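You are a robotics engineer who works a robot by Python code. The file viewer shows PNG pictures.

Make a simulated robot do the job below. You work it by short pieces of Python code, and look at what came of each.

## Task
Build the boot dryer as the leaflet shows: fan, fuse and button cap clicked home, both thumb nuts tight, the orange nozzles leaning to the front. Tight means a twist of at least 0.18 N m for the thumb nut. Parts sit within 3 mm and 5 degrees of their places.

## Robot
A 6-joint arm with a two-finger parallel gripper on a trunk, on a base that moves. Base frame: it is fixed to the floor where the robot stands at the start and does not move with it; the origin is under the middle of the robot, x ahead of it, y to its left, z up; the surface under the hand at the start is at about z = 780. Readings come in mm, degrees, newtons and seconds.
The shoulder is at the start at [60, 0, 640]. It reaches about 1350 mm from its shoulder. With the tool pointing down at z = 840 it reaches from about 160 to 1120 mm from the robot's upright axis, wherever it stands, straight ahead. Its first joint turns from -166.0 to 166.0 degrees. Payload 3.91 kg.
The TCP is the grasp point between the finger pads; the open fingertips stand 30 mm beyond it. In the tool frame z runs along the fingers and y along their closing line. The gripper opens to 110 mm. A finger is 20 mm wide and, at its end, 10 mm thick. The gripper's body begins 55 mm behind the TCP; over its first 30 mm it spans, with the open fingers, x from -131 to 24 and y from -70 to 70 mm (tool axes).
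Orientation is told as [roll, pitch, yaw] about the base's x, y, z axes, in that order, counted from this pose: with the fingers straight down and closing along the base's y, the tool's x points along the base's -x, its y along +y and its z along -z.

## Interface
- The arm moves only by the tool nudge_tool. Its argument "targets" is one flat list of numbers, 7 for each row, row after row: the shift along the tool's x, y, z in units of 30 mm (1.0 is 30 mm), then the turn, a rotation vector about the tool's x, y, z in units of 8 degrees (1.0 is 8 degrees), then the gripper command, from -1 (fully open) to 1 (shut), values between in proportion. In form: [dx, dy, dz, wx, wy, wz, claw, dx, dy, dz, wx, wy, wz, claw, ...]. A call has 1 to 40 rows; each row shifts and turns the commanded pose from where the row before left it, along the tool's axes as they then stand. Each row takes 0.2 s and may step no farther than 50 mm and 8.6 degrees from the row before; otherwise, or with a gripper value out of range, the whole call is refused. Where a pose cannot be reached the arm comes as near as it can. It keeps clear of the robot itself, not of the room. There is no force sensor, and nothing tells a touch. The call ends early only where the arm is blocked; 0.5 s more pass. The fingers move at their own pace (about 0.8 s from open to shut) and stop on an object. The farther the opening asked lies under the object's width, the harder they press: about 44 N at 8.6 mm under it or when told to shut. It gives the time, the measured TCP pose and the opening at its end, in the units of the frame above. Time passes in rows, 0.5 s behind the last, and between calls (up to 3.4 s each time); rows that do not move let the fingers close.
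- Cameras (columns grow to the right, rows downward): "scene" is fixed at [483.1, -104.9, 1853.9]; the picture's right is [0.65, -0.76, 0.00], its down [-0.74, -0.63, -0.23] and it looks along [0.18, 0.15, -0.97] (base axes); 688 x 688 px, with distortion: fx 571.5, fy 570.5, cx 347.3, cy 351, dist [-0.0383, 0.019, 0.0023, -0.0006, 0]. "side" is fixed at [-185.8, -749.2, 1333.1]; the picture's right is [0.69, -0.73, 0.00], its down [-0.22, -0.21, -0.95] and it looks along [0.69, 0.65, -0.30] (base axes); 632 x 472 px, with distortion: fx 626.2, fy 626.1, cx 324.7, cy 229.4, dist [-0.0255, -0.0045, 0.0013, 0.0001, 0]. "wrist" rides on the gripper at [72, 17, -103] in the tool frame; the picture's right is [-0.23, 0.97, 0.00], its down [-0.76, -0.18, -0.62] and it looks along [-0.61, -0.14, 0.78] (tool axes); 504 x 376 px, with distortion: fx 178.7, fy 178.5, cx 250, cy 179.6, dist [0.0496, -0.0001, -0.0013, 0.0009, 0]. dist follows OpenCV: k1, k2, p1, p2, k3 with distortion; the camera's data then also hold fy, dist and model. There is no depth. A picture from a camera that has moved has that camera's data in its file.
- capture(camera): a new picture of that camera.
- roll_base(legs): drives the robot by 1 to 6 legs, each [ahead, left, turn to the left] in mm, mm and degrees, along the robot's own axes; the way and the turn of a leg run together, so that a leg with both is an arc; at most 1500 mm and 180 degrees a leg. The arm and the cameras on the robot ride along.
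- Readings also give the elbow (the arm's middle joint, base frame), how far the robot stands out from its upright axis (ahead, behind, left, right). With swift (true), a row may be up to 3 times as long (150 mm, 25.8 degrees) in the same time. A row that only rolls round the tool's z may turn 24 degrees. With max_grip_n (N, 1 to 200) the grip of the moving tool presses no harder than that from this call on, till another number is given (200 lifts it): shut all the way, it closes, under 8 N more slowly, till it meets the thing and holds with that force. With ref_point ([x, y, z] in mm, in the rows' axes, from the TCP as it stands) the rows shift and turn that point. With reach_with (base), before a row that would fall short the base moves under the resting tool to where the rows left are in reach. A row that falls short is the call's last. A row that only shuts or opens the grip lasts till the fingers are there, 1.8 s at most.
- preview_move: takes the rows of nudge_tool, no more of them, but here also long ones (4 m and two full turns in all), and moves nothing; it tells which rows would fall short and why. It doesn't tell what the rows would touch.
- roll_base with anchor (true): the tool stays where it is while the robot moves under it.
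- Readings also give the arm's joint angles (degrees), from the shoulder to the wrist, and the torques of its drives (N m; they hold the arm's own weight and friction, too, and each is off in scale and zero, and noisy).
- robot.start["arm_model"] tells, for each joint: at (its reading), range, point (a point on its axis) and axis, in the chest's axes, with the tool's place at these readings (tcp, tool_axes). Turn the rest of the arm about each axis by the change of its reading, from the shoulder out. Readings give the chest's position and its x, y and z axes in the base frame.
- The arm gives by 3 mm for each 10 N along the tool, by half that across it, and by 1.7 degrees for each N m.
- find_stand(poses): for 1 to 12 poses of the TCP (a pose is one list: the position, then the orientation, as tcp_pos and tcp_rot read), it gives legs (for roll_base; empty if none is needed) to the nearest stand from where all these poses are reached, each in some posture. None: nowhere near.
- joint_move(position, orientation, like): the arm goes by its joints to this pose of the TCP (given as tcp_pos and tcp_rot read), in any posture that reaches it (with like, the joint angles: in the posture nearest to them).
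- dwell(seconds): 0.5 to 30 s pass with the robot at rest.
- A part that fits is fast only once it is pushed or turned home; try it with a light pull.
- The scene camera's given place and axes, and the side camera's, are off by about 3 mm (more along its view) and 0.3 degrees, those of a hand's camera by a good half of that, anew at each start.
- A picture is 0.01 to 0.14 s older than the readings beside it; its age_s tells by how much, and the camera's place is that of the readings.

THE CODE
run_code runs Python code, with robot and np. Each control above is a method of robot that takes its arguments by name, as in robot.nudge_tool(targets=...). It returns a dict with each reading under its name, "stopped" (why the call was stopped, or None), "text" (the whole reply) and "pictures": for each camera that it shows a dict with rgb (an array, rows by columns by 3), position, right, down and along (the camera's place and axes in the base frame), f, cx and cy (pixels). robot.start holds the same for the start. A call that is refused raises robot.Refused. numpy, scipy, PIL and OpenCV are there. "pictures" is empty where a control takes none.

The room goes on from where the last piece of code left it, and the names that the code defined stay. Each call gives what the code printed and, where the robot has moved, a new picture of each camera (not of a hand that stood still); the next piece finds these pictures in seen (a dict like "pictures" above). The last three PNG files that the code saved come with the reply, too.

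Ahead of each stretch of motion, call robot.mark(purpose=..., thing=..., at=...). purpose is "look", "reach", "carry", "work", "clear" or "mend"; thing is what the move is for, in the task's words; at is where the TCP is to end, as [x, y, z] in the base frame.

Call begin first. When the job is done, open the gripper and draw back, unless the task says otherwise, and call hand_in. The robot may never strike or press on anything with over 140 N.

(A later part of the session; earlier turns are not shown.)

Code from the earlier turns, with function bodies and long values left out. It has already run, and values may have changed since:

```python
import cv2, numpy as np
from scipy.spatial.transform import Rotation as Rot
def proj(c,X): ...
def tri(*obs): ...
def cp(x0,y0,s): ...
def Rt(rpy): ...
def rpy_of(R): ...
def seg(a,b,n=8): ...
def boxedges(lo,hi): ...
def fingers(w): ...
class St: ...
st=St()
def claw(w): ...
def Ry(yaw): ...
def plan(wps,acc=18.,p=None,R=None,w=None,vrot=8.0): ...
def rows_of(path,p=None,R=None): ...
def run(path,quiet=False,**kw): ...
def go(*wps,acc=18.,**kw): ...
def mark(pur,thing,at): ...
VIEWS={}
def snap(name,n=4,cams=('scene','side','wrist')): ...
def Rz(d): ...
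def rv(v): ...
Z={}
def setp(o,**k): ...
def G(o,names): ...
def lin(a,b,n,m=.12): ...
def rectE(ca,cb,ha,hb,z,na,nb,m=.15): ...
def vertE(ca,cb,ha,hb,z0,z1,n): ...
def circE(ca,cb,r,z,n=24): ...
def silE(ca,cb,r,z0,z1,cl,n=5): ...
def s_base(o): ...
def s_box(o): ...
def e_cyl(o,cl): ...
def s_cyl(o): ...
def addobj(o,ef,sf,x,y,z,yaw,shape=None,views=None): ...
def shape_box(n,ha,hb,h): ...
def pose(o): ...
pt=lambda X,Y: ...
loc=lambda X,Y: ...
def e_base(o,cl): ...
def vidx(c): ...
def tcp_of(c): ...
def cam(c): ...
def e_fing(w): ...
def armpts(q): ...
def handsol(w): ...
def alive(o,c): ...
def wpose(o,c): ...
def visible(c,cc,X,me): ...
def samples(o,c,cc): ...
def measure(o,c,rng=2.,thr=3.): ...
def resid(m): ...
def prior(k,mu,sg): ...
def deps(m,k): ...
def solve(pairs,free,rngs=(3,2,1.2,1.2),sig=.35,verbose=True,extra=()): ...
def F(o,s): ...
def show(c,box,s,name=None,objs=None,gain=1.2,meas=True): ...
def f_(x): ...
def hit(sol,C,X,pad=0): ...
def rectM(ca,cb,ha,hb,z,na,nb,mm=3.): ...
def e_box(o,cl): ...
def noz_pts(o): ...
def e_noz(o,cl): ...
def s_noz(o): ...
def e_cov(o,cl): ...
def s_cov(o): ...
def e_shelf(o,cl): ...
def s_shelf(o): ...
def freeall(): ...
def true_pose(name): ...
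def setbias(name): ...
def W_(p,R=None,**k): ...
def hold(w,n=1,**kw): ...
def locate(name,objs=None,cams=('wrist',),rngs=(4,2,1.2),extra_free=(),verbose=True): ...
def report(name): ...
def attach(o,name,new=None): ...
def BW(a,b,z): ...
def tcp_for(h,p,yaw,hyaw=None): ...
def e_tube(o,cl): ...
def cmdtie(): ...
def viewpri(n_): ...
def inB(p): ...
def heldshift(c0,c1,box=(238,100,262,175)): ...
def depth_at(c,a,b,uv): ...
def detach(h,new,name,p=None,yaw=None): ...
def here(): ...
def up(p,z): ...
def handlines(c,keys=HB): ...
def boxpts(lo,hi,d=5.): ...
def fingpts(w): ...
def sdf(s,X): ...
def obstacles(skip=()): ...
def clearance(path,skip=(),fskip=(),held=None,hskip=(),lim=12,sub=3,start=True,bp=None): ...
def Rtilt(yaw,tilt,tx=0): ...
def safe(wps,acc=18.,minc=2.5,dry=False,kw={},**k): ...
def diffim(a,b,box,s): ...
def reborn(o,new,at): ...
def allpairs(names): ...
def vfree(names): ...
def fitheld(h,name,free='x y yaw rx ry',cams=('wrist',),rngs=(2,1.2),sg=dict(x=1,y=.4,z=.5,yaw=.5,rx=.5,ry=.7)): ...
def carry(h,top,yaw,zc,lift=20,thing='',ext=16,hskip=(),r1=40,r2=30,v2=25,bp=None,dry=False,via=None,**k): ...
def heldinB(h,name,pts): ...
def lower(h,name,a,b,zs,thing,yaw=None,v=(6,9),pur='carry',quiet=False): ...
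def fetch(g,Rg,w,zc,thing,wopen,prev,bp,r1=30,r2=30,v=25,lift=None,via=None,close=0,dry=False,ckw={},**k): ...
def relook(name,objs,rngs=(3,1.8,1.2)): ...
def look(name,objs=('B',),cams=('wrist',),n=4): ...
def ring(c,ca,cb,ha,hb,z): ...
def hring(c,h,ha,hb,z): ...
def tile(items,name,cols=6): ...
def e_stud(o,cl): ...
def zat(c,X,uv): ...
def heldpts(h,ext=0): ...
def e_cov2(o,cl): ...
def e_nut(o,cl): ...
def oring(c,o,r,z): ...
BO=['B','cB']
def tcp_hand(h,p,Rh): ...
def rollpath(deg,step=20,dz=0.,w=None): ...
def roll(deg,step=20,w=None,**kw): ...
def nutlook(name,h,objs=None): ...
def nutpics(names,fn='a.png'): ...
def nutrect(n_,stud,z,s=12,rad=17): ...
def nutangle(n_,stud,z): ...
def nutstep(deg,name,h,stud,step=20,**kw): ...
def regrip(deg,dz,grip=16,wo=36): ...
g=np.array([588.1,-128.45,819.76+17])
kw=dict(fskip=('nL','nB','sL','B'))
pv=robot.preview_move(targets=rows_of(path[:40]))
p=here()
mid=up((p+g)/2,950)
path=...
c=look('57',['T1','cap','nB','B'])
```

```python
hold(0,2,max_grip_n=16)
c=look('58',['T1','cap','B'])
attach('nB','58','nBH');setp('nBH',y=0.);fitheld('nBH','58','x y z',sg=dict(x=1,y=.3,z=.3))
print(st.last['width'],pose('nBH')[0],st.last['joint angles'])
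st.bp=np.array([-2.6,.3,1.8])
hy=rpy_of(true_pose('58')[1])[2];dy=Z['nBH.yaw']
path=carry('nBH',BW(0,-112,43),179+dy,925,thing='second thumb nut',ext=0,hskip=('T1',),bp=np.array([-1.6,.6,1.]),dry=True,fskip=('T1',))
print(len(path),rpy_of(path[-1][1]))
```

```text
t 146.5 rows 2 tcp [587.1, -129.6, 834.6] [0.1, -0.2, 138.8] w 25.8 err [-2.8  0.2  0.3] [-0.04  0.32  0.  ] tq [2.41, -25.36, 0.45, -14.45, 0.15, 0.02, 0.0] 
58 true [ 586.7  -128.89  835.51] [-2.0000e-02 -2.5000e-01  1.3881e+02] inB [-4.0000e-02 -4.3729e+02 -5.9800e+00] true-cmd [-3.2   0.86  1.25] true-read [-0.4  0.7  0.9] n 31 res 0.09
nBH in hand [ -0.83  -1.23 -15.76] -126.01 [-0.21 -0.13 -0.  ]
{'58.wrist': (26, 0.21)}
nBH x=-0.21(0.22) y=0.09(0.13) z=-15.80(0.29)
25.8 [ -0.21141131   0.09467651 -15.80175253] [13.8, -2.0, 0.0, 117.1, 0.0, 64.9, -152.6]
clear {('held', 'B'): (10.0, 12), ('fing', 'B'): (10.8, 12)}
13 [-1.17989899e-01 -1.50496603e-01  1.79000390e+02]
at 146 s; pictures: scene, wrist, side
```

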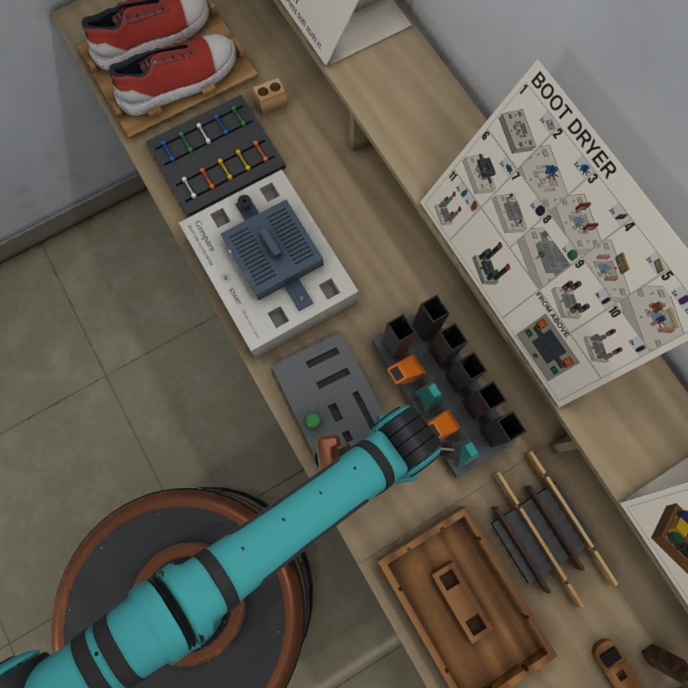

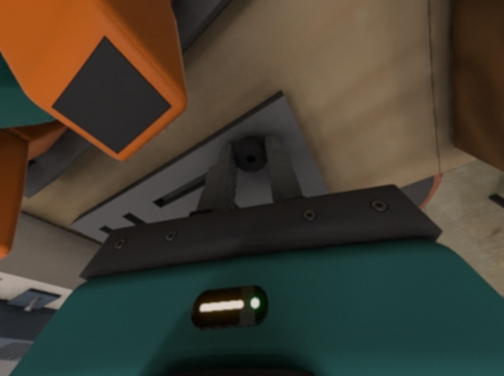

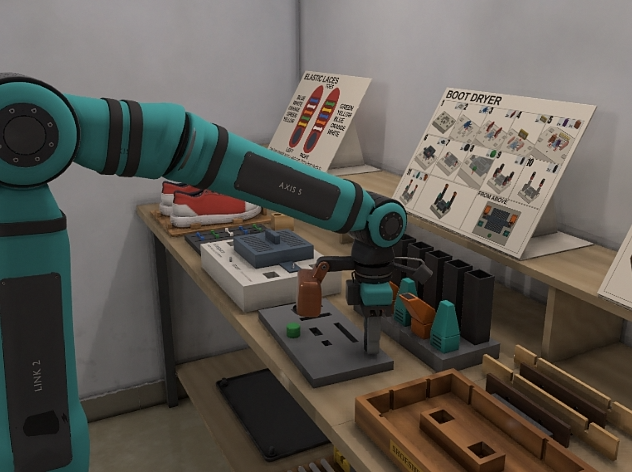

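```python
setp('nBH',rx=0,ry=0,z=-16.2,y=0.)
carry('nBH',BW(0,-112,43),179+dy,925,thing='second thumb nut',ext=0,hskip=('T1',),bp=np.array([-1.6,.6,1.]),fskip=('T1',))
c=look('59',BO)
fitheld('nBH','59','x y',sg=dict(x=1,y=.3,z=.3));heldinB('nBH','59',[(0,0,0),(0,0,-22)])
print(st.last['joint angles'])
show(c,np.array([150,60,350,230]),5,'a.png');
```

```text
clear {('held', 'B'): (10.0, 12), ('fing', 'B'): (11.2, 12)}
t 150.1 rows 13 tcp [690.5, 178.5, 901.3] [-0.2, -0.2, 179.0] w 25.8 err [-4.1  0.6  1.6] [ 0.1  0.3 -0. ] tq [1.45, -38.36, 0.13, -15.0, 0.21, -0.12, 0.1] 
59 true [691.93 178.94 900.57] [-1.6000e-01 -6.0000e-02  1.7907e+02] inB [  -1.36 -111.97   59.08] true-cmd [-2.67  1.07  0.88] true-read [ 1.4  0.4 -0.7] n 96 res 0.29
{'59.wrist': (24, 0.7)}
nBH x=-0.22(0.15) y=-0.00(0.19)
nBH in base: [[-1.19, -111.86, 42.88], [-1.23, -111.81, 20.88]] rot [1.800e-01 1.000e-02 7.216e+01]
[-15.8, 6.7, 0.0, 100.2, 0.2, 72.9, -163.3]
at 150 s; pictures: scene, wrist, side, a.png
```

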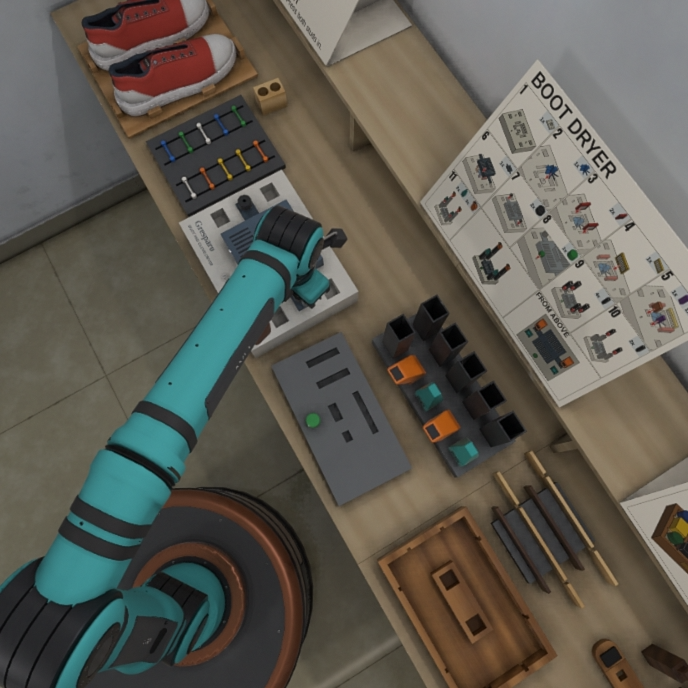

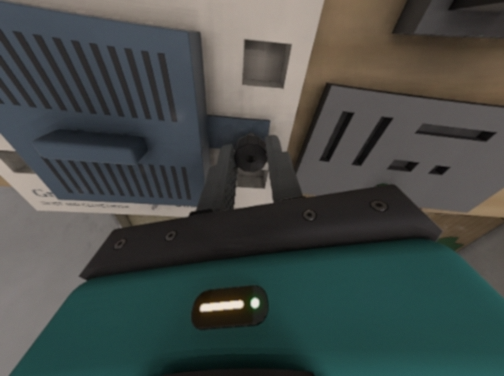

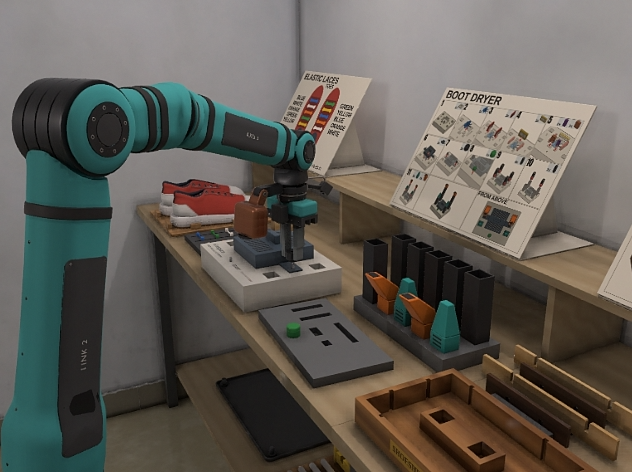

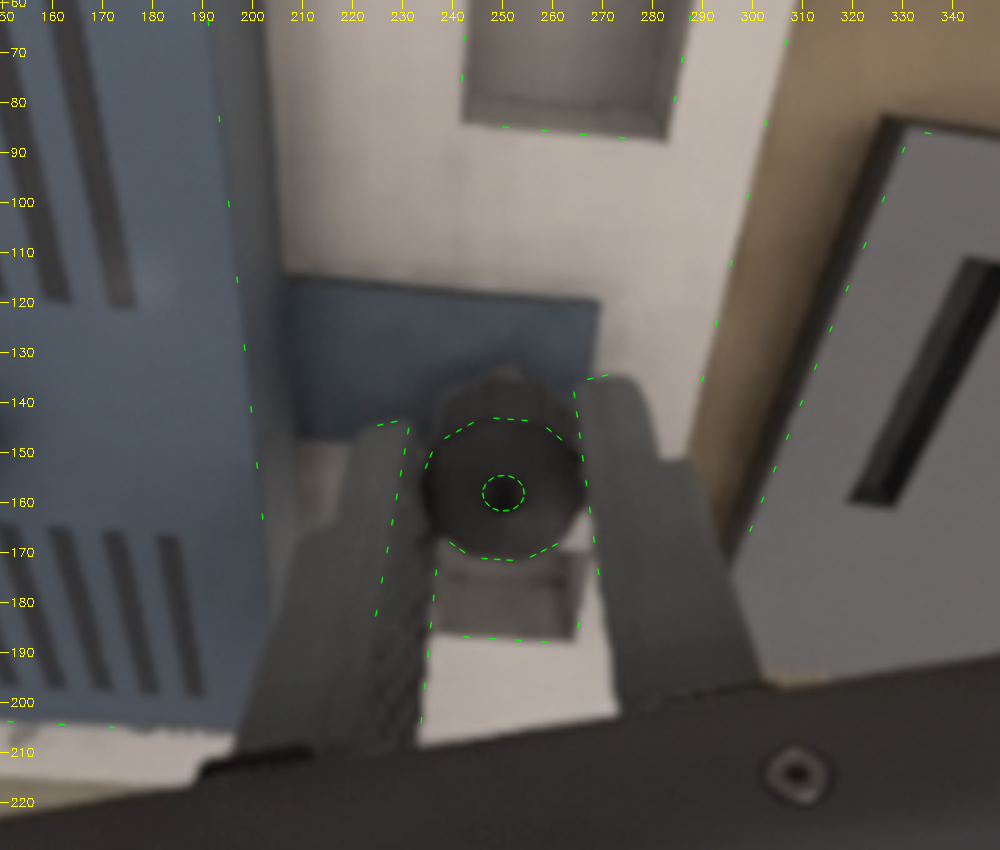

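```python
lower('nBH','59',0,-112,[39.5,32.5],'second thumb nut',yaw=179+dy)
c=look('60',BO);heldinB('nBH','60',[(0,0,0),(0,0,-22)])
nutpics(['59','60'])
```

```text
bias [-2.67  1.07  0.88] [0.06 0.16 0.07]
t 150.8 rows 2 tcp [692.6, 178.7, 890.6] [0.1, 0.2, 179.0] w 25.8 err [-3.1  1.3  1.3] [-0.05 -0.04  0.07] tq [0.93, -39.79, -0.62, -14.71, 0.08, -0.08, 0.19] 
60 true [693.55 178.6  890.28] [  0.2    0.28 179.02] inB [   0.28 -111.76   48.79] true-cmd [-2.1   1.21  0.96] true-read [ 1.  -0.1 -0.3] n 90 res 0.33
nBH in base: [[0.58, -111.71, 32.59], [0.71, -111.75, 10.59]] rot [-0.29 -0.22 72.11]
at 151 s; pictures: scene, wrist, side, a.png
```

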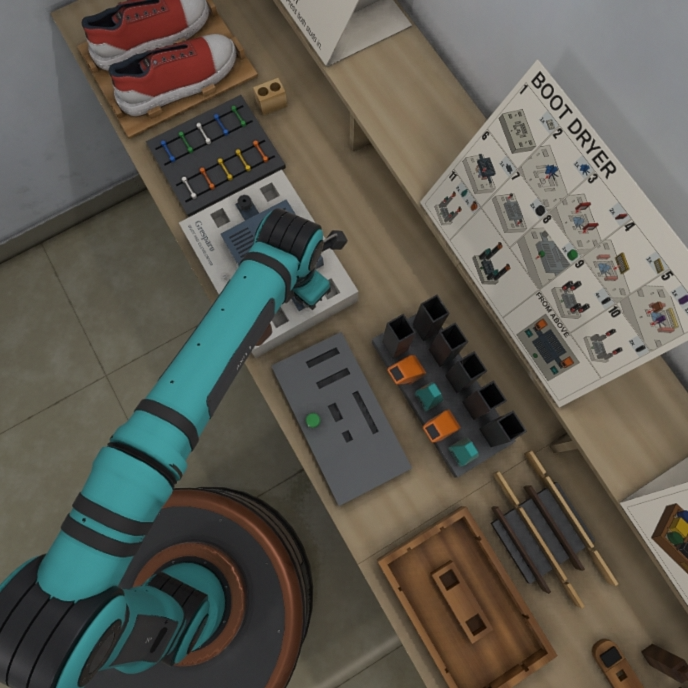

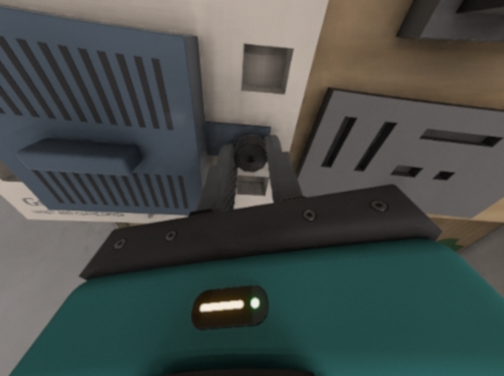

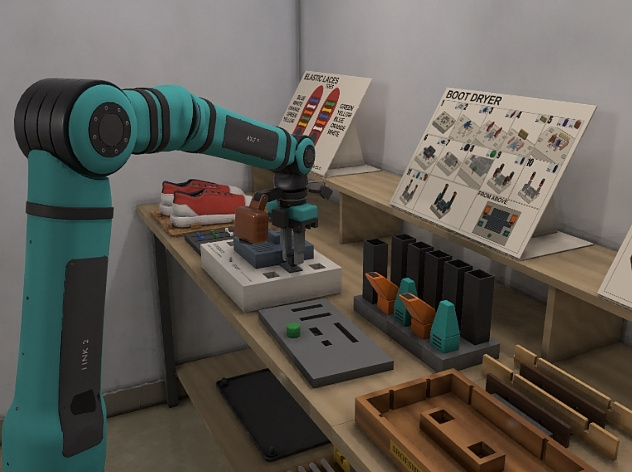

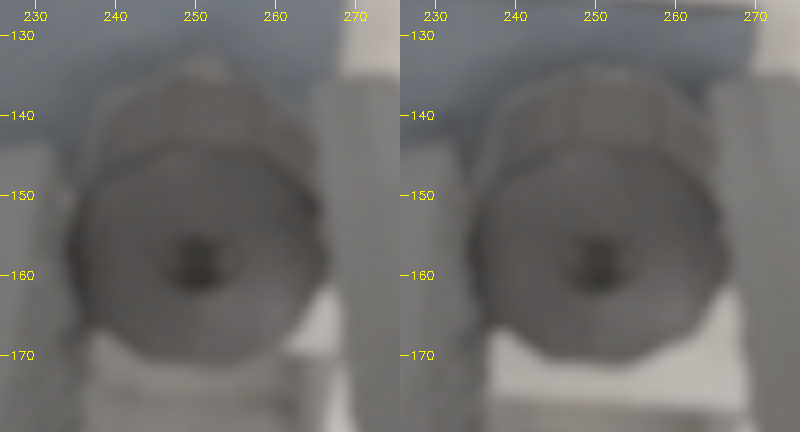

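```python
lower('nBH','60',0,-112,[25.5],'second thumb nut',yaw=179+dy,v=(6,))
print(clearance(rollpath(324,20,w=36),fskip=()))
c=look('61',BO);heldinB('nBH','61',[(0,0,0)])
mark('work','second thumb nut',here())
roll(324,22)
c=look('62',BO);heldinB('nBH','62',[(0,0,0)]);p,R=tcp_of(c);print('lag',np.degrees(Rot.from_matrix(R@c['Rc'].T).as_rotvec()).round(2))
nutpics(['60','61','62'])
```

```text
bias [-2.1   1.21  0.96] [-0.14 -0.12  0.09]
t 151.4 rows 2 tcp [693.0, 177.4, 887.0] [-0.1, 0.2, 179.1] w 25.8 err [-2.1  0.1  4.8] [-0.05 -0.32  0.19] tq [1.59, -33.29, -0.73, -9.47, -0.18, 0.87, 0.2] 
{('fing', 'cB'): (8.6, 0), ('fing', 'B'): (11.6, 0)}
61 true [693.48 178.28 887.29] [-2.0000e-02  2.0000e-01  1.7901e+02] inB [   0.32 -112.09   45.8 ] true-cmd [-1.61  1.02  5.06] true-read [0.5 0.9 0.3] n 85 res 0.27
nBH in base: [[0.58, -111.99, 29.6]] rot [-5.00e-02 -2.10e-01  7.21e+01]
t 155.2 tcp [693.1, 177.9, 885.0] [-0.2, 0.1, -145.1] w 25.6 err [-2.   0.6  2.8] [ 0.08 -0.08 -0.01] j7 160.7 tq [1.99, -34.36, -0.74, -12.68, 0.05, 0.04, 0.03] 
62 true [693.59 178.54 885.55] [-1.6000e-01  1.0000e-02 -1.4515e+02] inB [   0.33 -111.8    44.06] true-cmd [-1.5   1.28  3.32] true-read [0.5 0.6 0.6] n 76 res 0.20
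nBH in base: [[0.43, -111.59, 27.86]] rot [ 1.9000e-01 -2.0000e-02  1.0794e+02]
lag [-0.   -0.03 -0.07]
at 155 s; pictures: scene, wrist, side, a.png
```

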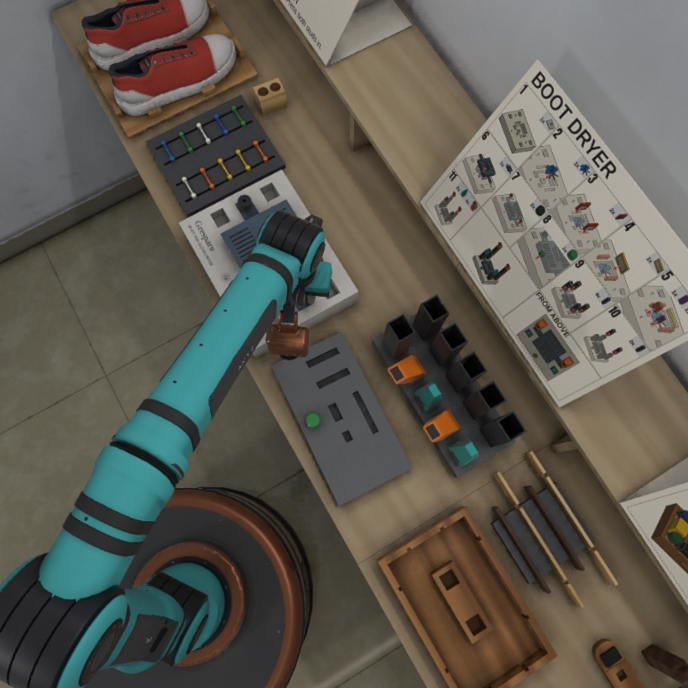

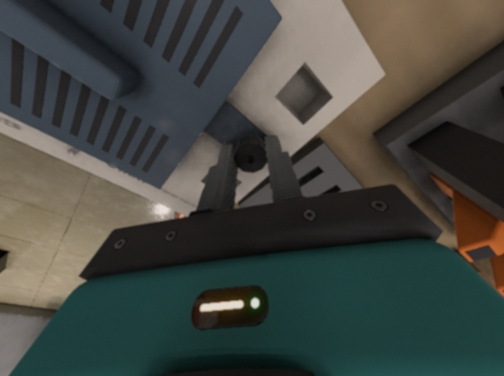

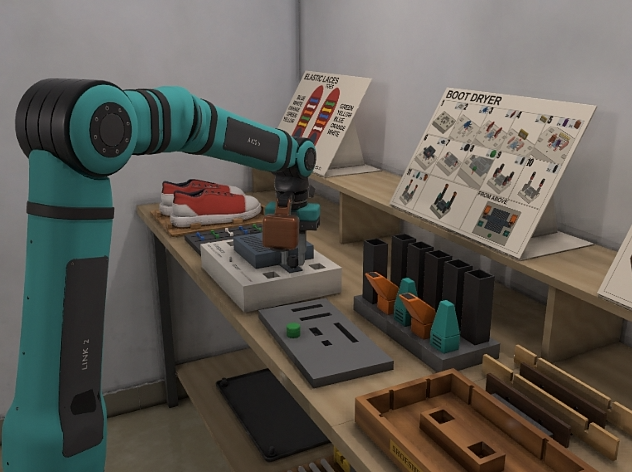

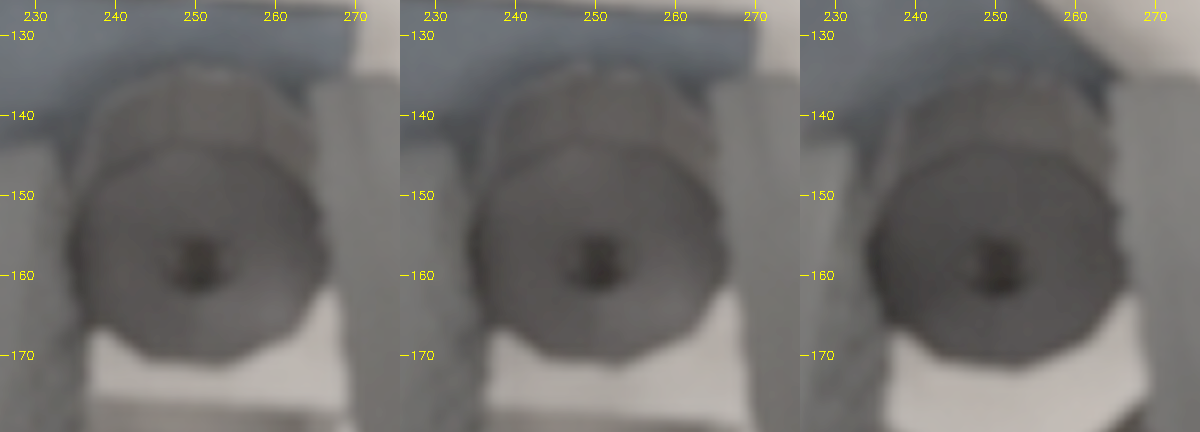

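```python
mark('work','second thumb nut',here())
regrip(324,0.,grip=16)
c=look('63',BO)
roll(324,22)
c=look('64',BO);p,R=tcp_of(c);print('lag',np.degrees(Rot.from_matrix(R@c['Rc'].T).as_rotvec()).round(2))
nutpics(['62','63','64'])
```

```text
t 159.4 tcp [691.4, 178.5, 881.6] [-0.1, -0.1, 179.1] w 35.4 err [-3.7  1.2 -0.6] [-0.04 -0.02  0.19] j7 -163.5 tq [0.83, -38.07, -0.45, -15.13, 0.28, 0.05, 0.09] 
t 160.9 rows 2 tcp [691.5, 178.6, 884.0] [0.1, -0.2, 179.2] w 24.8 err [-3.6  1.3  1.8] [-0.24  0.08  0.29] tq [2.3, -38.16, -0.53, -16.0, 0.17, 0.02, -0.01] 
63 true [692.94 178.36 883.29] [ 1.1000e-01 -2.6000e-01  1.7909e+02] inB [  -0.22 -112.19   41.8 ] true-cmd [-2.15  1.1   1.06] true-read [ 1.4 -0.2 -0.7] n 82 res 0.25
t 165.1 tcp [691.3, 177.5, 882.9] [0.0, 0.0, -145.1] w 24.8 err [-3.8  0.2  0.7] [-0.14 -0.12 -0.01] j7 160.8 tq [1.63, -42.9, -0.5, -17.31, -0.01, -0.25, 0.03] 
64 true [693.04 178.32 882.47] [ 9.0000e-02 -6.0000e-02 -1.4503e+02] inB [-1.1000e-01 -1.1219e+02  4.0980e+01] true-cmd [-2.05  1.06  0.24] true-read [ 1.7  0.8 -0.4] n 70 res 0.21
lag [-0.25 -0.12  0.06]
at 165 s; pictures: scene, wrist, side, a.png
```

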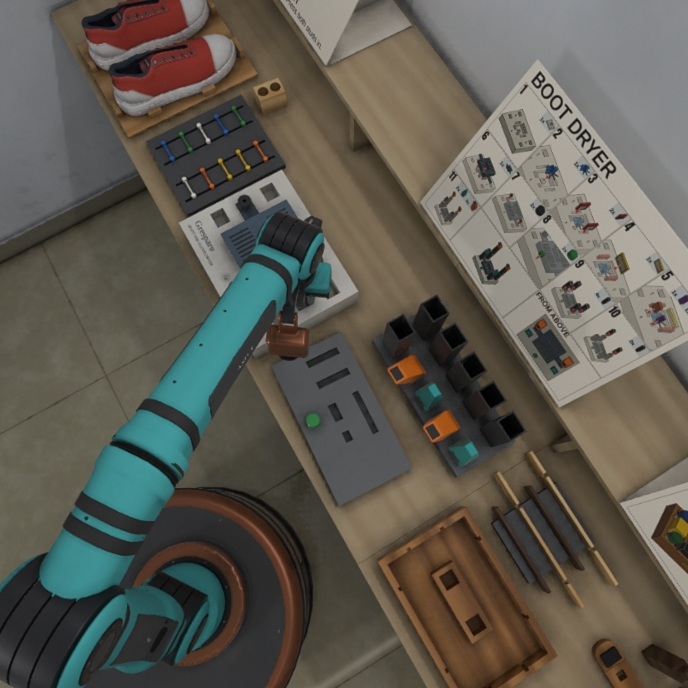

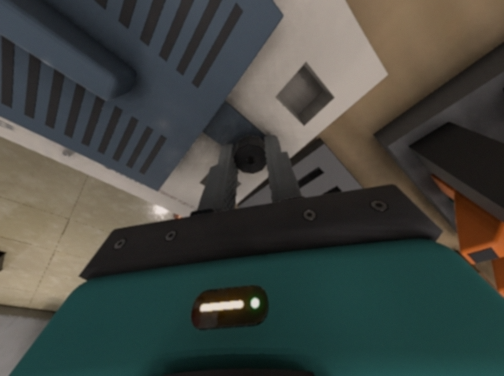

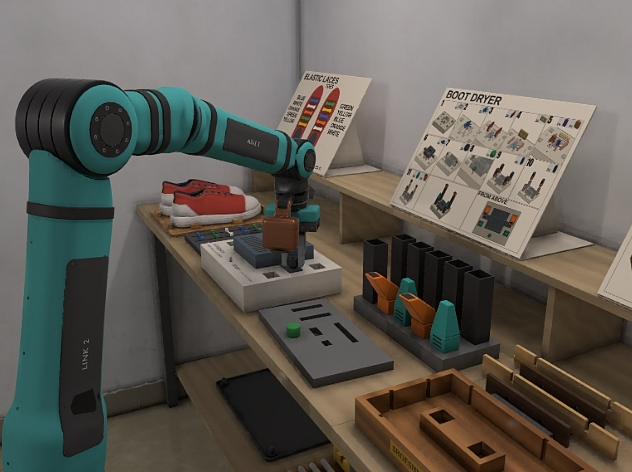

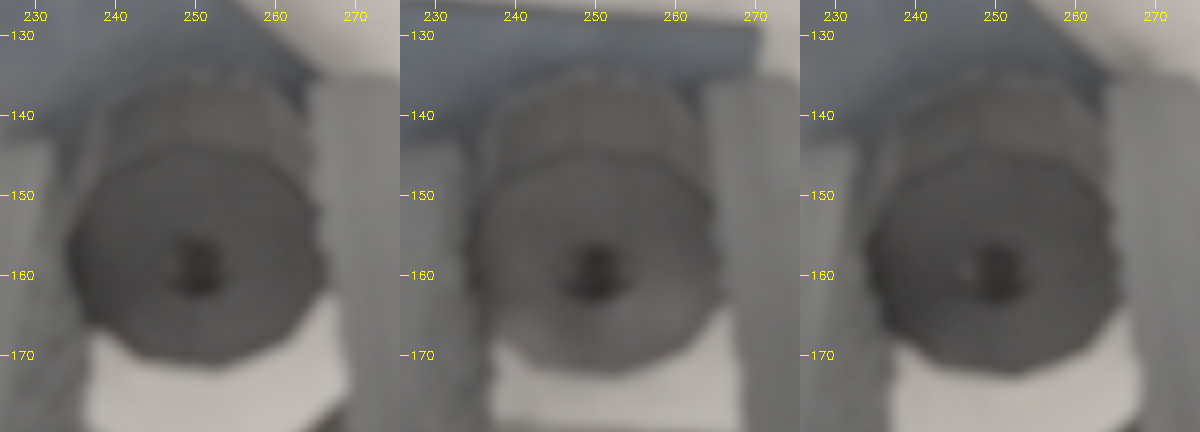

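```python
mark('work','second thumb nut',here()-[0,0,1])
regrip(324,-1.0,grip=16)
c=look('65',BO)
roll(324,22)
c=look('66',BO);p,R=tcp_of(c);print('lag',np.degrees(Rot.from_matrix(R@c['Rc'].T).as_rotvec()).round(2))
nutpics(['64','65','66'])
```

```text
t 169.8 tcp [692.0, 178.1, 882.3] [-0.2, -0.2, 179.1] w 35.4 err [-3.1  0.8  1.1] [0.06 0.08 0.19] j7 -163.6 tq [1.77, -40.73, -0.57, -15.0, 0.12, 0.05, -0.02] 
t 171.3 rows 2 tcp [692.2, 178.6, 882.6] [0.0, -0.3, 178.8] w 25.2 err [-2.9  1.3  1.4] [-0.14  0.18 -0.11] tq [1.37, -40.84, -0.24, -15.84, 0.09, -0.08, 0.21] 
65 true [693.48 178.31 882.38] [-4.0000e-02 -2.8000e-01  1.7883e+02] inB [   0.31 -112.06   40.89] true-cmd [-1.61  1.05  1.15] true-read [ 1.3 -0.3 -0.2] n 79 res 0.29
t 175.0 tcp [692.2, 178.4, 882.0] [0.1, 0.0, -145.5] w 24.6 err [-2.9  1.1  0.8] [-0.23 -0.17 -0.41] j7 161.2 tq [2.95, -41.63, -0.17, -14.64, -0.1, 1.18, 0.07] 
66 true [693.42 178.66 881.96] [ 1.0000e-01  8.0000e-02 -1.4521e+02] inB [   0.14 -111.74   40.46] true-cmd [-1.67  1.41  0.72] true-read [ 1.2  0.3 -0. ] n 70 res 0.18
lag [-0.18 -0.23 -0.12]
at 175 s; pictures: scene, wrist, side, a.png
```

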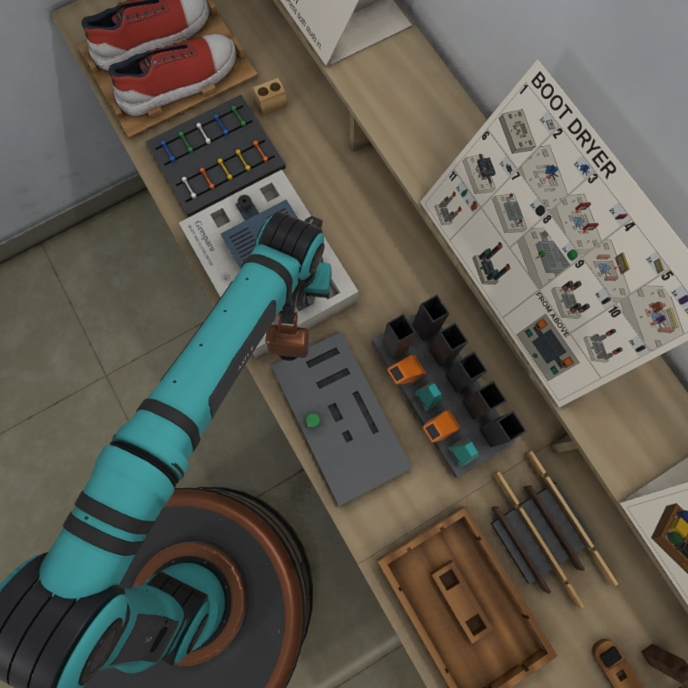

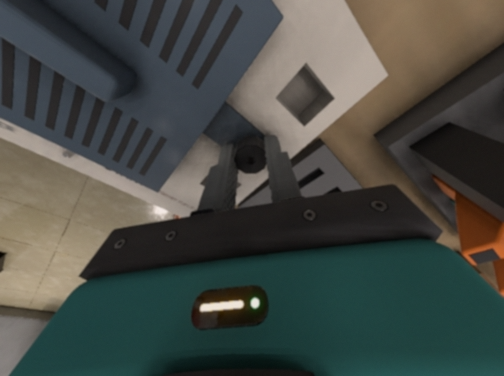

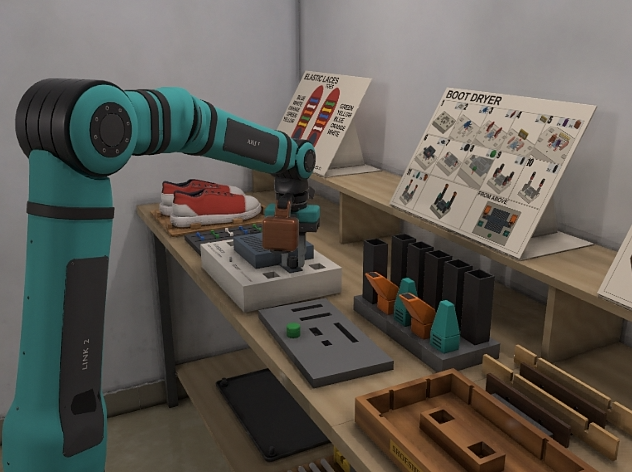

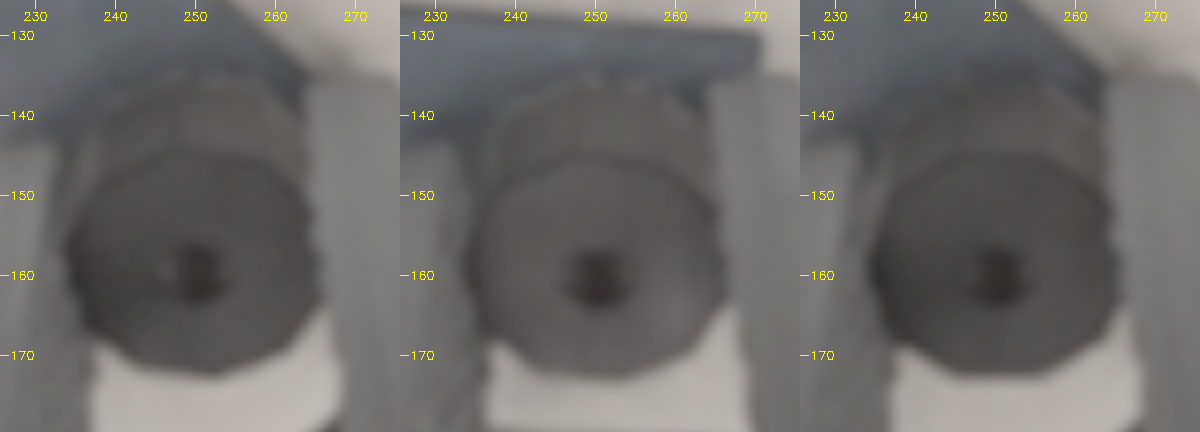

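```python
def holez(n_,stud):
    c=VIEWS[n_+'.wrist'];cc=cam(c);g_=c['f32'].mean(2)
    out=[]
    # centre of the dark hole
    u0=proj(cc,BW(0,stud,26.5)[None])[0];x0,y0=int(round(u0[0])),int(round(u0[1]))
    P=g_[y0-7:y0+8,x0-7:x0+8];ring=np.median(np.r_[P[0],P[-1],P[:,0],P[:,-1]]);yy,xx=np.mgrid[-7:8,-7:8]
    m=np.clip(ring*.85-P,0,None)*(xx**2+yy**2<40);u=np.array([x0+(m*xx).sum()/m.sum(),y0+(m*yy).sum()/m.sum()])
    zs=np.arange(20,34,.05);U=proj(cc,np.array([BW(0,stud,z) for z in zs]));i=np.linalg.norm(U-u,axis=1).argmin()
    return u.round(2),round(zs[i],2),round(inB(tcp_of(c)[0])[2],2)
for n_ in map(str,range(38,67)):
    if n_+'.wrist' in VIEWS and n_ not in('57','58','59','60'):
        s=112 if int(n_)<57 else -112;c=VIEWS[n_+'.wrist'];u,z,zt=holez(n_,s);p,R=tcp_of(c)
        print(n_,u,z,zt,c['w'],c['q'][6],'lag %.2f'%np.degrees(Rot.from_matrix(R@c['Rc'].T).as_rotvec())[2],{k:float(v) for k,v in nutangle(n_,s,z).items()})
```

```text
38 [250.09 157.59] 28.65 46.57 24.5 -161.2 lag 0.16 {'vertex': 4.7, 'inhand': 30.6, 'amp': 0.25, 'rfar': 12.85}
39 [250.43 157.93] 29.15 46.67 24.5 -41.1 lag 0.52 {'vertex': 28.7, 'inhand': 30.3, 'amp': 0.28, 'rfar': 12.41}
40 [249.84 157.62] 28.1 45.59 24.5 68.8 lag 0.59 {'vertex': 27.2, 'inhand': 30.7, 'amp': 0.27, 'rfar': 12.85}
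41 [250.04 157.64] 27.75 45.85 24.5 166.9 lag 0.39 {'vertex': 3.2, 'inhand': 32.9, 'amp': 0.24, 'rfar': 13.24}
42 [250.03 157.61] 27.7 45.81 24.5 166.9 lag 0.16 {'vertex': 3.0, 'inhand': 32.9, 'amp': 0.19, 'rfar': 13.24}
43 [250.29 157.6 ] 27.9 46.28 25.7 -157.1 lag -0.04 {'vertex': 0.1, 'inhand': 30.3, 'amp': 0.25, 'rfar': 12.77}
44 [250.14 157.14] 28.1 46.13 24.5 -48.8 lag 0.02 {'vertex': 9.1, 'inhand': 3.2, 'amp': 0.23, 'rfar': 12.51}
45 [250.03 156.87] 27.45 45.56 24.2 41.2 lag -0.16 {'vertex': 29.4, 'inhand': 5.6, 'amp': 0.21, 'rfar': 12.82}
46 [249.91 156.83] 26.75 45.71 24.2 167.2 lag 0.07 {'vertex': 12.9, 'inhand': 6.9, 'amp': 0.37, 'rfar': 13.47}
47 [249.68 157.88] 27.1 44.33 25.2 -156.9 lag -0.19 {'vertex': 9.4, 'inhand': 3.7, 'amp': 0.22, 'rfar': 12.62}
48 [250.25 158.17] 27.9 44.63 24.3 -30.8 lag 0.04 {'vertex': 0.7, 'inhand': 12.7, 'amp': 0.23, 'rfar': 12.14}
49 [249.89 157.61] 26.35 43.61 24.3 59.2 lag 0.05 {'vertex': 21.0, 'inhand': 15.1, 'amp': 0.22, 'rfar': 12.98}
50 [250.24 157.67] 26.15 43.85 24.3 165.3 lag -0.18 {'vertex': 20.0, 'inhand': 12.3, 'amp': 0.24, 'rfar': 13.16}
51 [250.38 158.61] 25.8 42.57 25.7 -161.2 lag 0.12 {'vertex': 20.6, 'inhand': 10.6, 'amp': 0.21, 'rfar': 12.95}
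52 [250.3  159.09] 26.1 42.54 25.6 -71.1 lag -0.00 {'vertex': 2.6, 'inhand': 10.7, 'amp': 0.22, 'rfar': 12.7}
53 [249.91 157.99] 25.6 42.72 25.5 54.7 lag 0.46 {'vertex': 16.5, 'inhand': 6.2, 'amp': 0.25, 'rfar': 13.04}
54 [249.95 157.81] 26.1 42.89 25.9 69.8 lag 0.19 {'vertex': 14.8, 'inhand': 19.7, 'amp': 0.19, 'rfar': 12.82}
55 [250.38 158.79] 26.1 43.35 24.4 91.7 lag 0.40 {'vertex': 18.6, 'inhand': 9.3, 'amp': 0.21, 'rfar': 13.12}
56 [250.48 158.83] 26.35 43.39 24.4 95.2 lag 0.90 {'vertex': 12.1, 'inhand': 6.3, 'amp': 0.06, 'rfar': 13.01}
61 [249.94 158.52] 29.15 45.8 25.8 -163.4 lag 0.10 {'vertex': 33.9, 'inhand': 34.9, 'amp': 0.26, 'rfar': 12.45}
62 [249.94 159.19] 28.35 44.06 25.6 160.7 lag -0.07 {'vertex': 31.9, 'inhand': 33.1, 'amp': 0.18, 'rfar': 12.4}
63 [249.81 159.82] 28.1 41.8 24.8 -163.3 lag 0.18 {'vertex': 31.2, 'inhand': 32.1, 'amp': 0.21, 'rfar': 12.52}
64 [249.9  160.07] 27.5 40.98 24.8 160.8 lag 0.06 {'vertex': 29.9, 'inhand': 30.9, 'amp': 0.2, 'rfar': 12.34}
65 [250.4  160.58] 27.45 40.89 25.2 -163.2 lag -0.08 {'vertex': 31.5, 'inhand': 32.6, 'amp': 0.19, 'rfar': 12.38}
66 [249.83 160.37] 26.6 40.46 24.6 161.2 lag -0.12 {'vertex': 4.6, 'inhand': 5.8, 'amp': 0.19, 'rfar': 12.32}
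at 175 s; pictures: none, as the robot has not moved
```

```python
mark('work','second thumb nut',here())
regrip(288,0.,grip=26)
c=look('67',BO);print(holez('67',-112),nutangle('67',-112,26.3))
roll(126,16)
c=look('68',BO);p,R=tcp_of(c);print('lag',np.degrees(Rot.from_matrix(R@c['Rc'].T).as_rotvec()).round(2),holez('68',-112),nutangle('68',-112,26.))
nutpics(['66','67','68'])
```

```text
t 178.9 tcp [691.8, 177.9, 883.3] [0.1, 0.0, 143.0] w 35.6 err [-3.3  0.6  2.1] [-0.22 -0.06  0.09] j7 -127.2 tq [1.17, -39.9, 0.2, -15.58, 0.18, -0.04, 0.12] 
t 179.8 rows 2 tcp [692.1, 178.2, 883.2] [0.2, 0.0, 143.0] w 26.0 err [-3.   0.9  2. ] [-0.3   0.    0.09] tq [1.63, -38.08, -1.06, -15.32, 0.17, -0.06, 0.1] 
67 true [693.71 178.34 882.79] [  0.3   -0.33 142.99] inB [   0.51 -111.95   41.3 ] true-cmd [-1.38  1.08  1.56] true-read [ 1.6  0.1 -0.4] n 82 res 0.17
(array([250.32, 160.12]), np.float64(27.0), np.float64(41.3)) {'vertex': np.float64(4.1), 'inhand': np.float64(5.1), 'amp': np.float64(0.21), 'rfar': np.float64(12.45)}
t 182.1 tcp [692.0, 177.7, 882.9] [0.2, 0.3, 16.9] w 25.9 err [-3.1  0.4  1.7] [-0.04  0.23 -0.01] j7 -1.3 tq [2.41, -39.44, 0.72, -14.81, 0.02, -0.04, 0.14] 
68 true [692.76 177.86 882.34] [ 0.3   0.31 17.15] inB [  -0.22 -112.72   40.84] true-cmd [-2.32  0.6   1.11] true-read [ 0.8  0.2 -0.6] n 59 res 0.13
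lag [0.05 0.27 0.24] (array([250.72, 160.56]), np.float64(26.8), np.float64(40.84)) {'vertex': np.float64(23.4), 'inhand': np.float64(6.2), 'amp': np.float64(0.22), 'rfar': np.float64(12.65)}
at 182 s; pictures: scene, wrist, side, a.png
```

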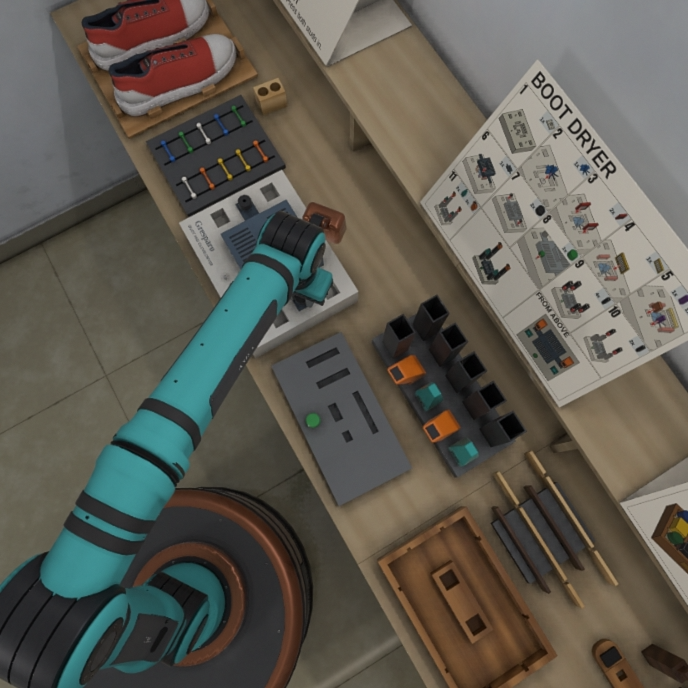

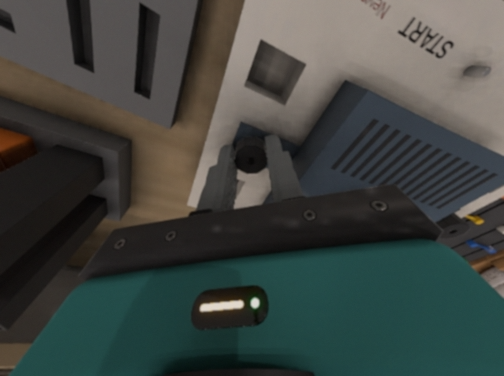

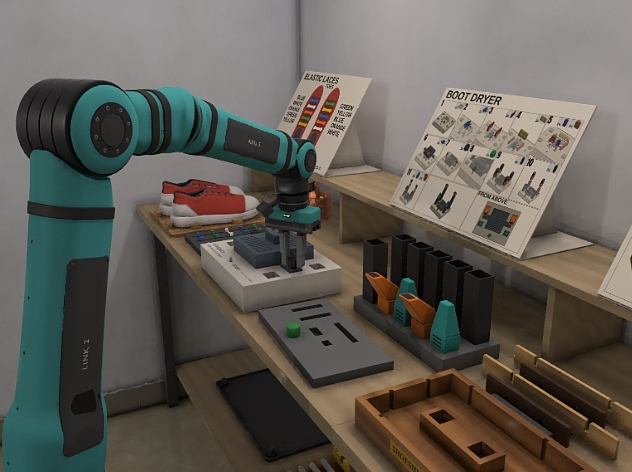

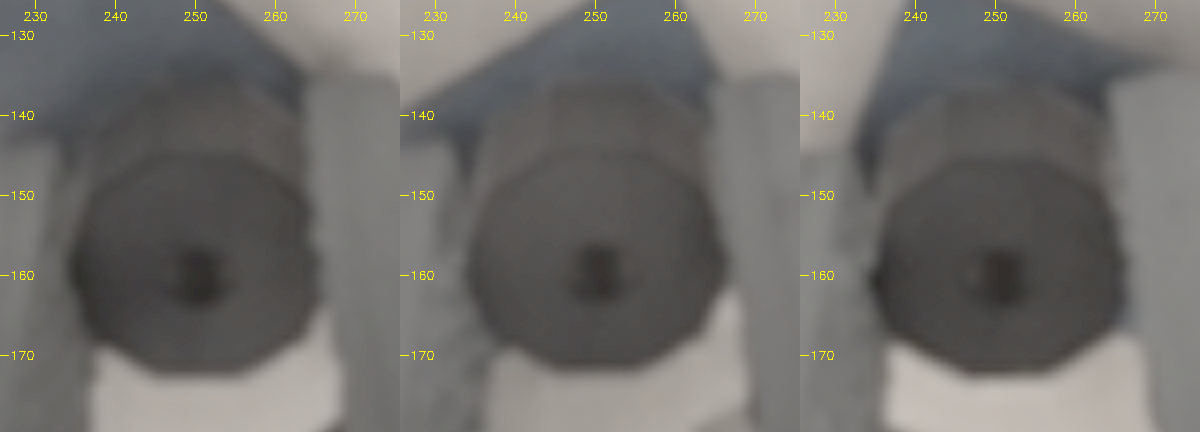

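```python
def nchk(n_):
    c=look(n_,BO);p,R=tcp_of(c);print('lag',np.degrees(Rot.from_matrix(R@c['Rc'].T).as_rotvec()).round(2),holez(n_,-112),{k:float(v) for k,v in nutangle(n_,-112,26.).items()})
roll(54,12);nchk('69')
nutpics(['67','68','69'])
```

```text
t 183.6 tcp [692.2, 178.2, 882.8] [-0.2, 0.3, -36.6] w 25.5 err [-2.9  0.9  1.6] [-0.12  0.24  0.49] j7 52.3 tq [1.63, -39.04, -0.17, -14.54, 0.18, 0.15, 0.24] 
69 true [692.75 178.98 882.55] [ -0.21   0.24 -36.29] inB [  -0.61 -111.66   41.05] true-cmd [-2.34  1.73  1.31] true-read [ 0.5  0.8 -0.3] n 54 res 0.19
lag [-0.17  0.2   0.8 ] (array([249.72, 160.05]), np.float64(26.05), np.float64(41.05)) {'vertex': 33.1, 'inhand': 33.4, 'amp': 0.14, 'rfar': 12.8}
at 184 s; pictures: scene, wrist, side, a.png
```

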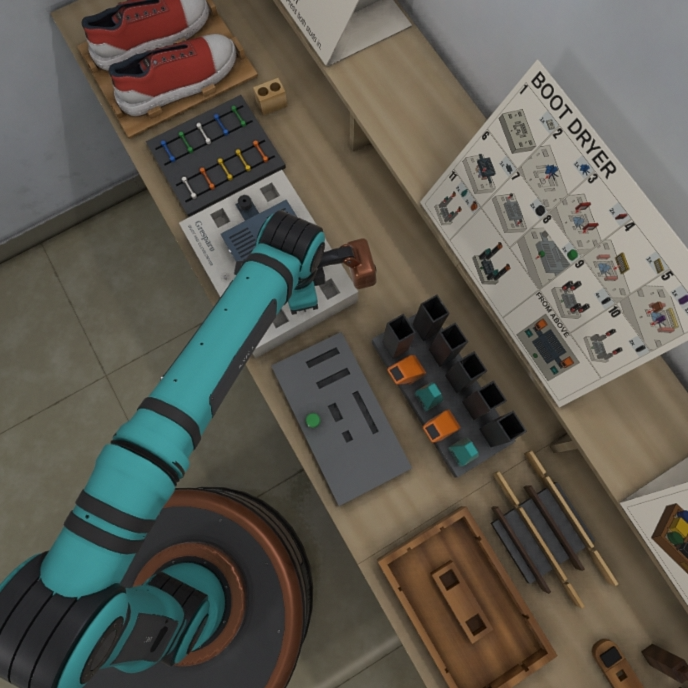

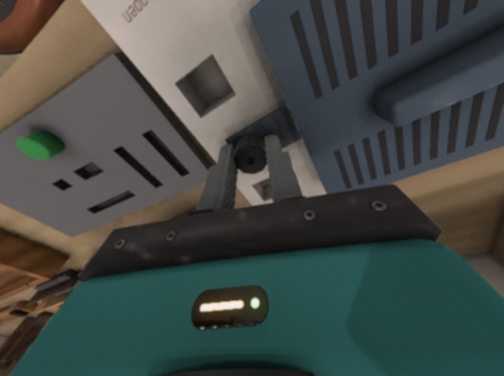

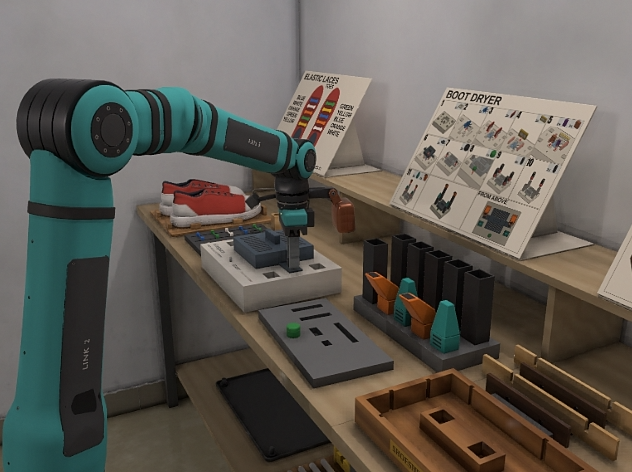

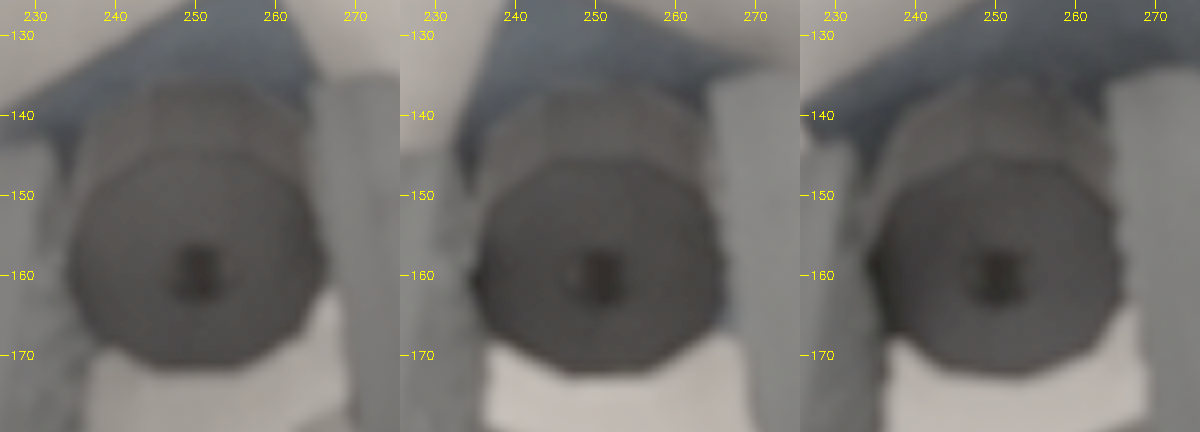

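```python
roll(14,7,max_grip_n=30);nchk('70')
nutpics(['68','69','70'])
```

```text
t 184.8 tcp [692.1, 178.4, 882.9] [-0.1, 0.1, -50.7] w 26.0 err [-3.   1.1  1.7] [-0.13  0.02  0.39] j7 66.4 tq [2.76, -42.31, -0.02, -14.87, -0.34, 0.59, 0.31] 
70 true [692.71 179.22 882.63] [ 1.000e-02  1.000e-02 -5.059e+01] inB [  -0.71 -111.45   41.14] true-cmd [-2.38  1.96  1.4 ] true-read [ 0.6  0.8 -0.3] n 57 res 0.18
lag [-0.13 -0.12  0.49] (array([250.18, 160.54]), np.float64(26.6), np.float64(41.14)) {'vertex': 32.9, 'inhand': 11.5, 'amp': 0.22, 'rfar': 12.9}
at 185 s; pictures: scene, wrist, side, a.png
```

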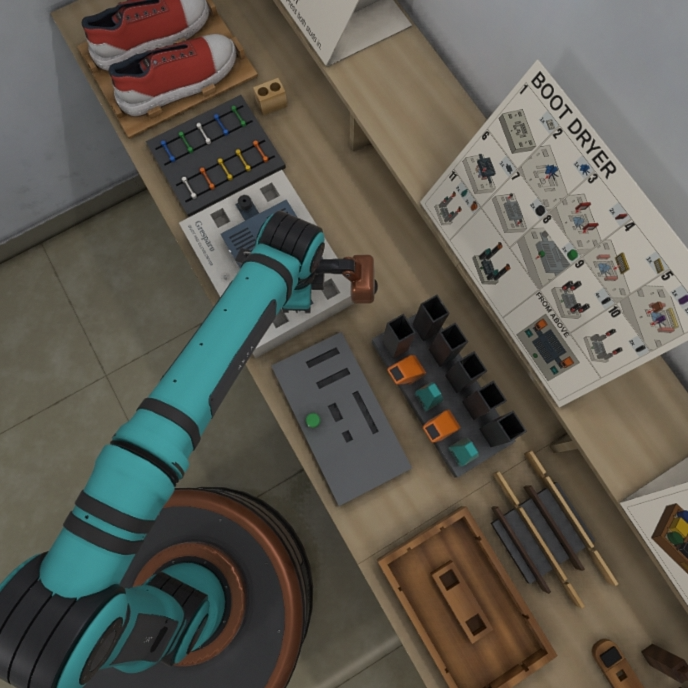

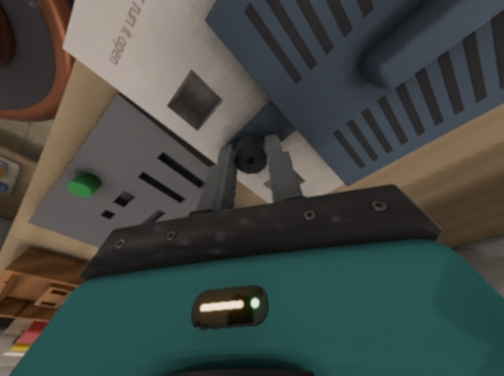

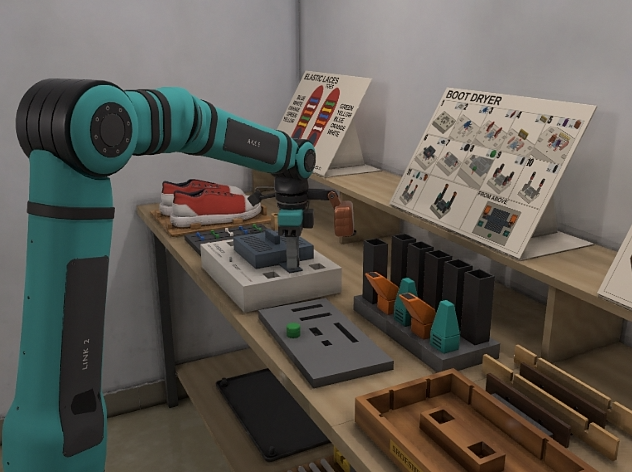

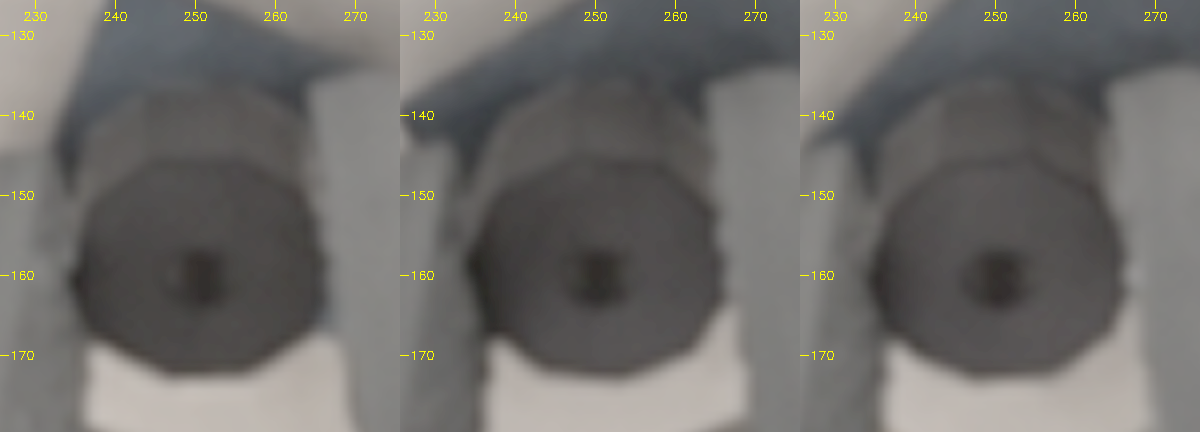

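```python
detach('nBH','nR','70',p=BW(0,-112,26))
st.bp=np.array([-2.3,1.1,1.2]);st.bR=rv((-.1,.1,0))
g=np.array([537.94,18.0,816.9+17])
kw=dict(fskip=('nR','cap','sR'))
fetch(g,Ry(-45),40,915,'button cap',36,'second thumb nut',(-2.6,.7,2.2),r1=20,r2=40,close=None,**kw)
c=look('71',['T1','cap','T2','o2','o1','g2'])
print(true_pose('71')[0]-g)
show(c,np.array([150,40,350,230]),5,'a.png');
```

```text
clear {('fing', 'T1'): (6.0, 10), ('brown', 'o2'): (9.9, 10), ('fing', 'cB'): (12.0, 0)} 11
t 188.2 rows 11 tcp [536.6, 17.7, 833.5] [-0.1, 0.0, -45.1] w 39.6 err [-3.9  0.4  1.8] [-0.17  0.17 -0.1 ] tq [1.56, -18.99, 0.76, -15.14, 0.04, -0.3, 0.07] 
71 true [536.84  17.58 833.44] [ -0.12   0.06 -45.02] inB [ -95.09 -315.2    -8.06] true-cmd [-3.7   0.28  1.74] true-read [ 0.2 -0.1 -0.1] n 57 res 0.26
[-1.10106787 -0.41766711 -0.46292091]
at 188 s; pictures: scene, wrist, side, a.png
```

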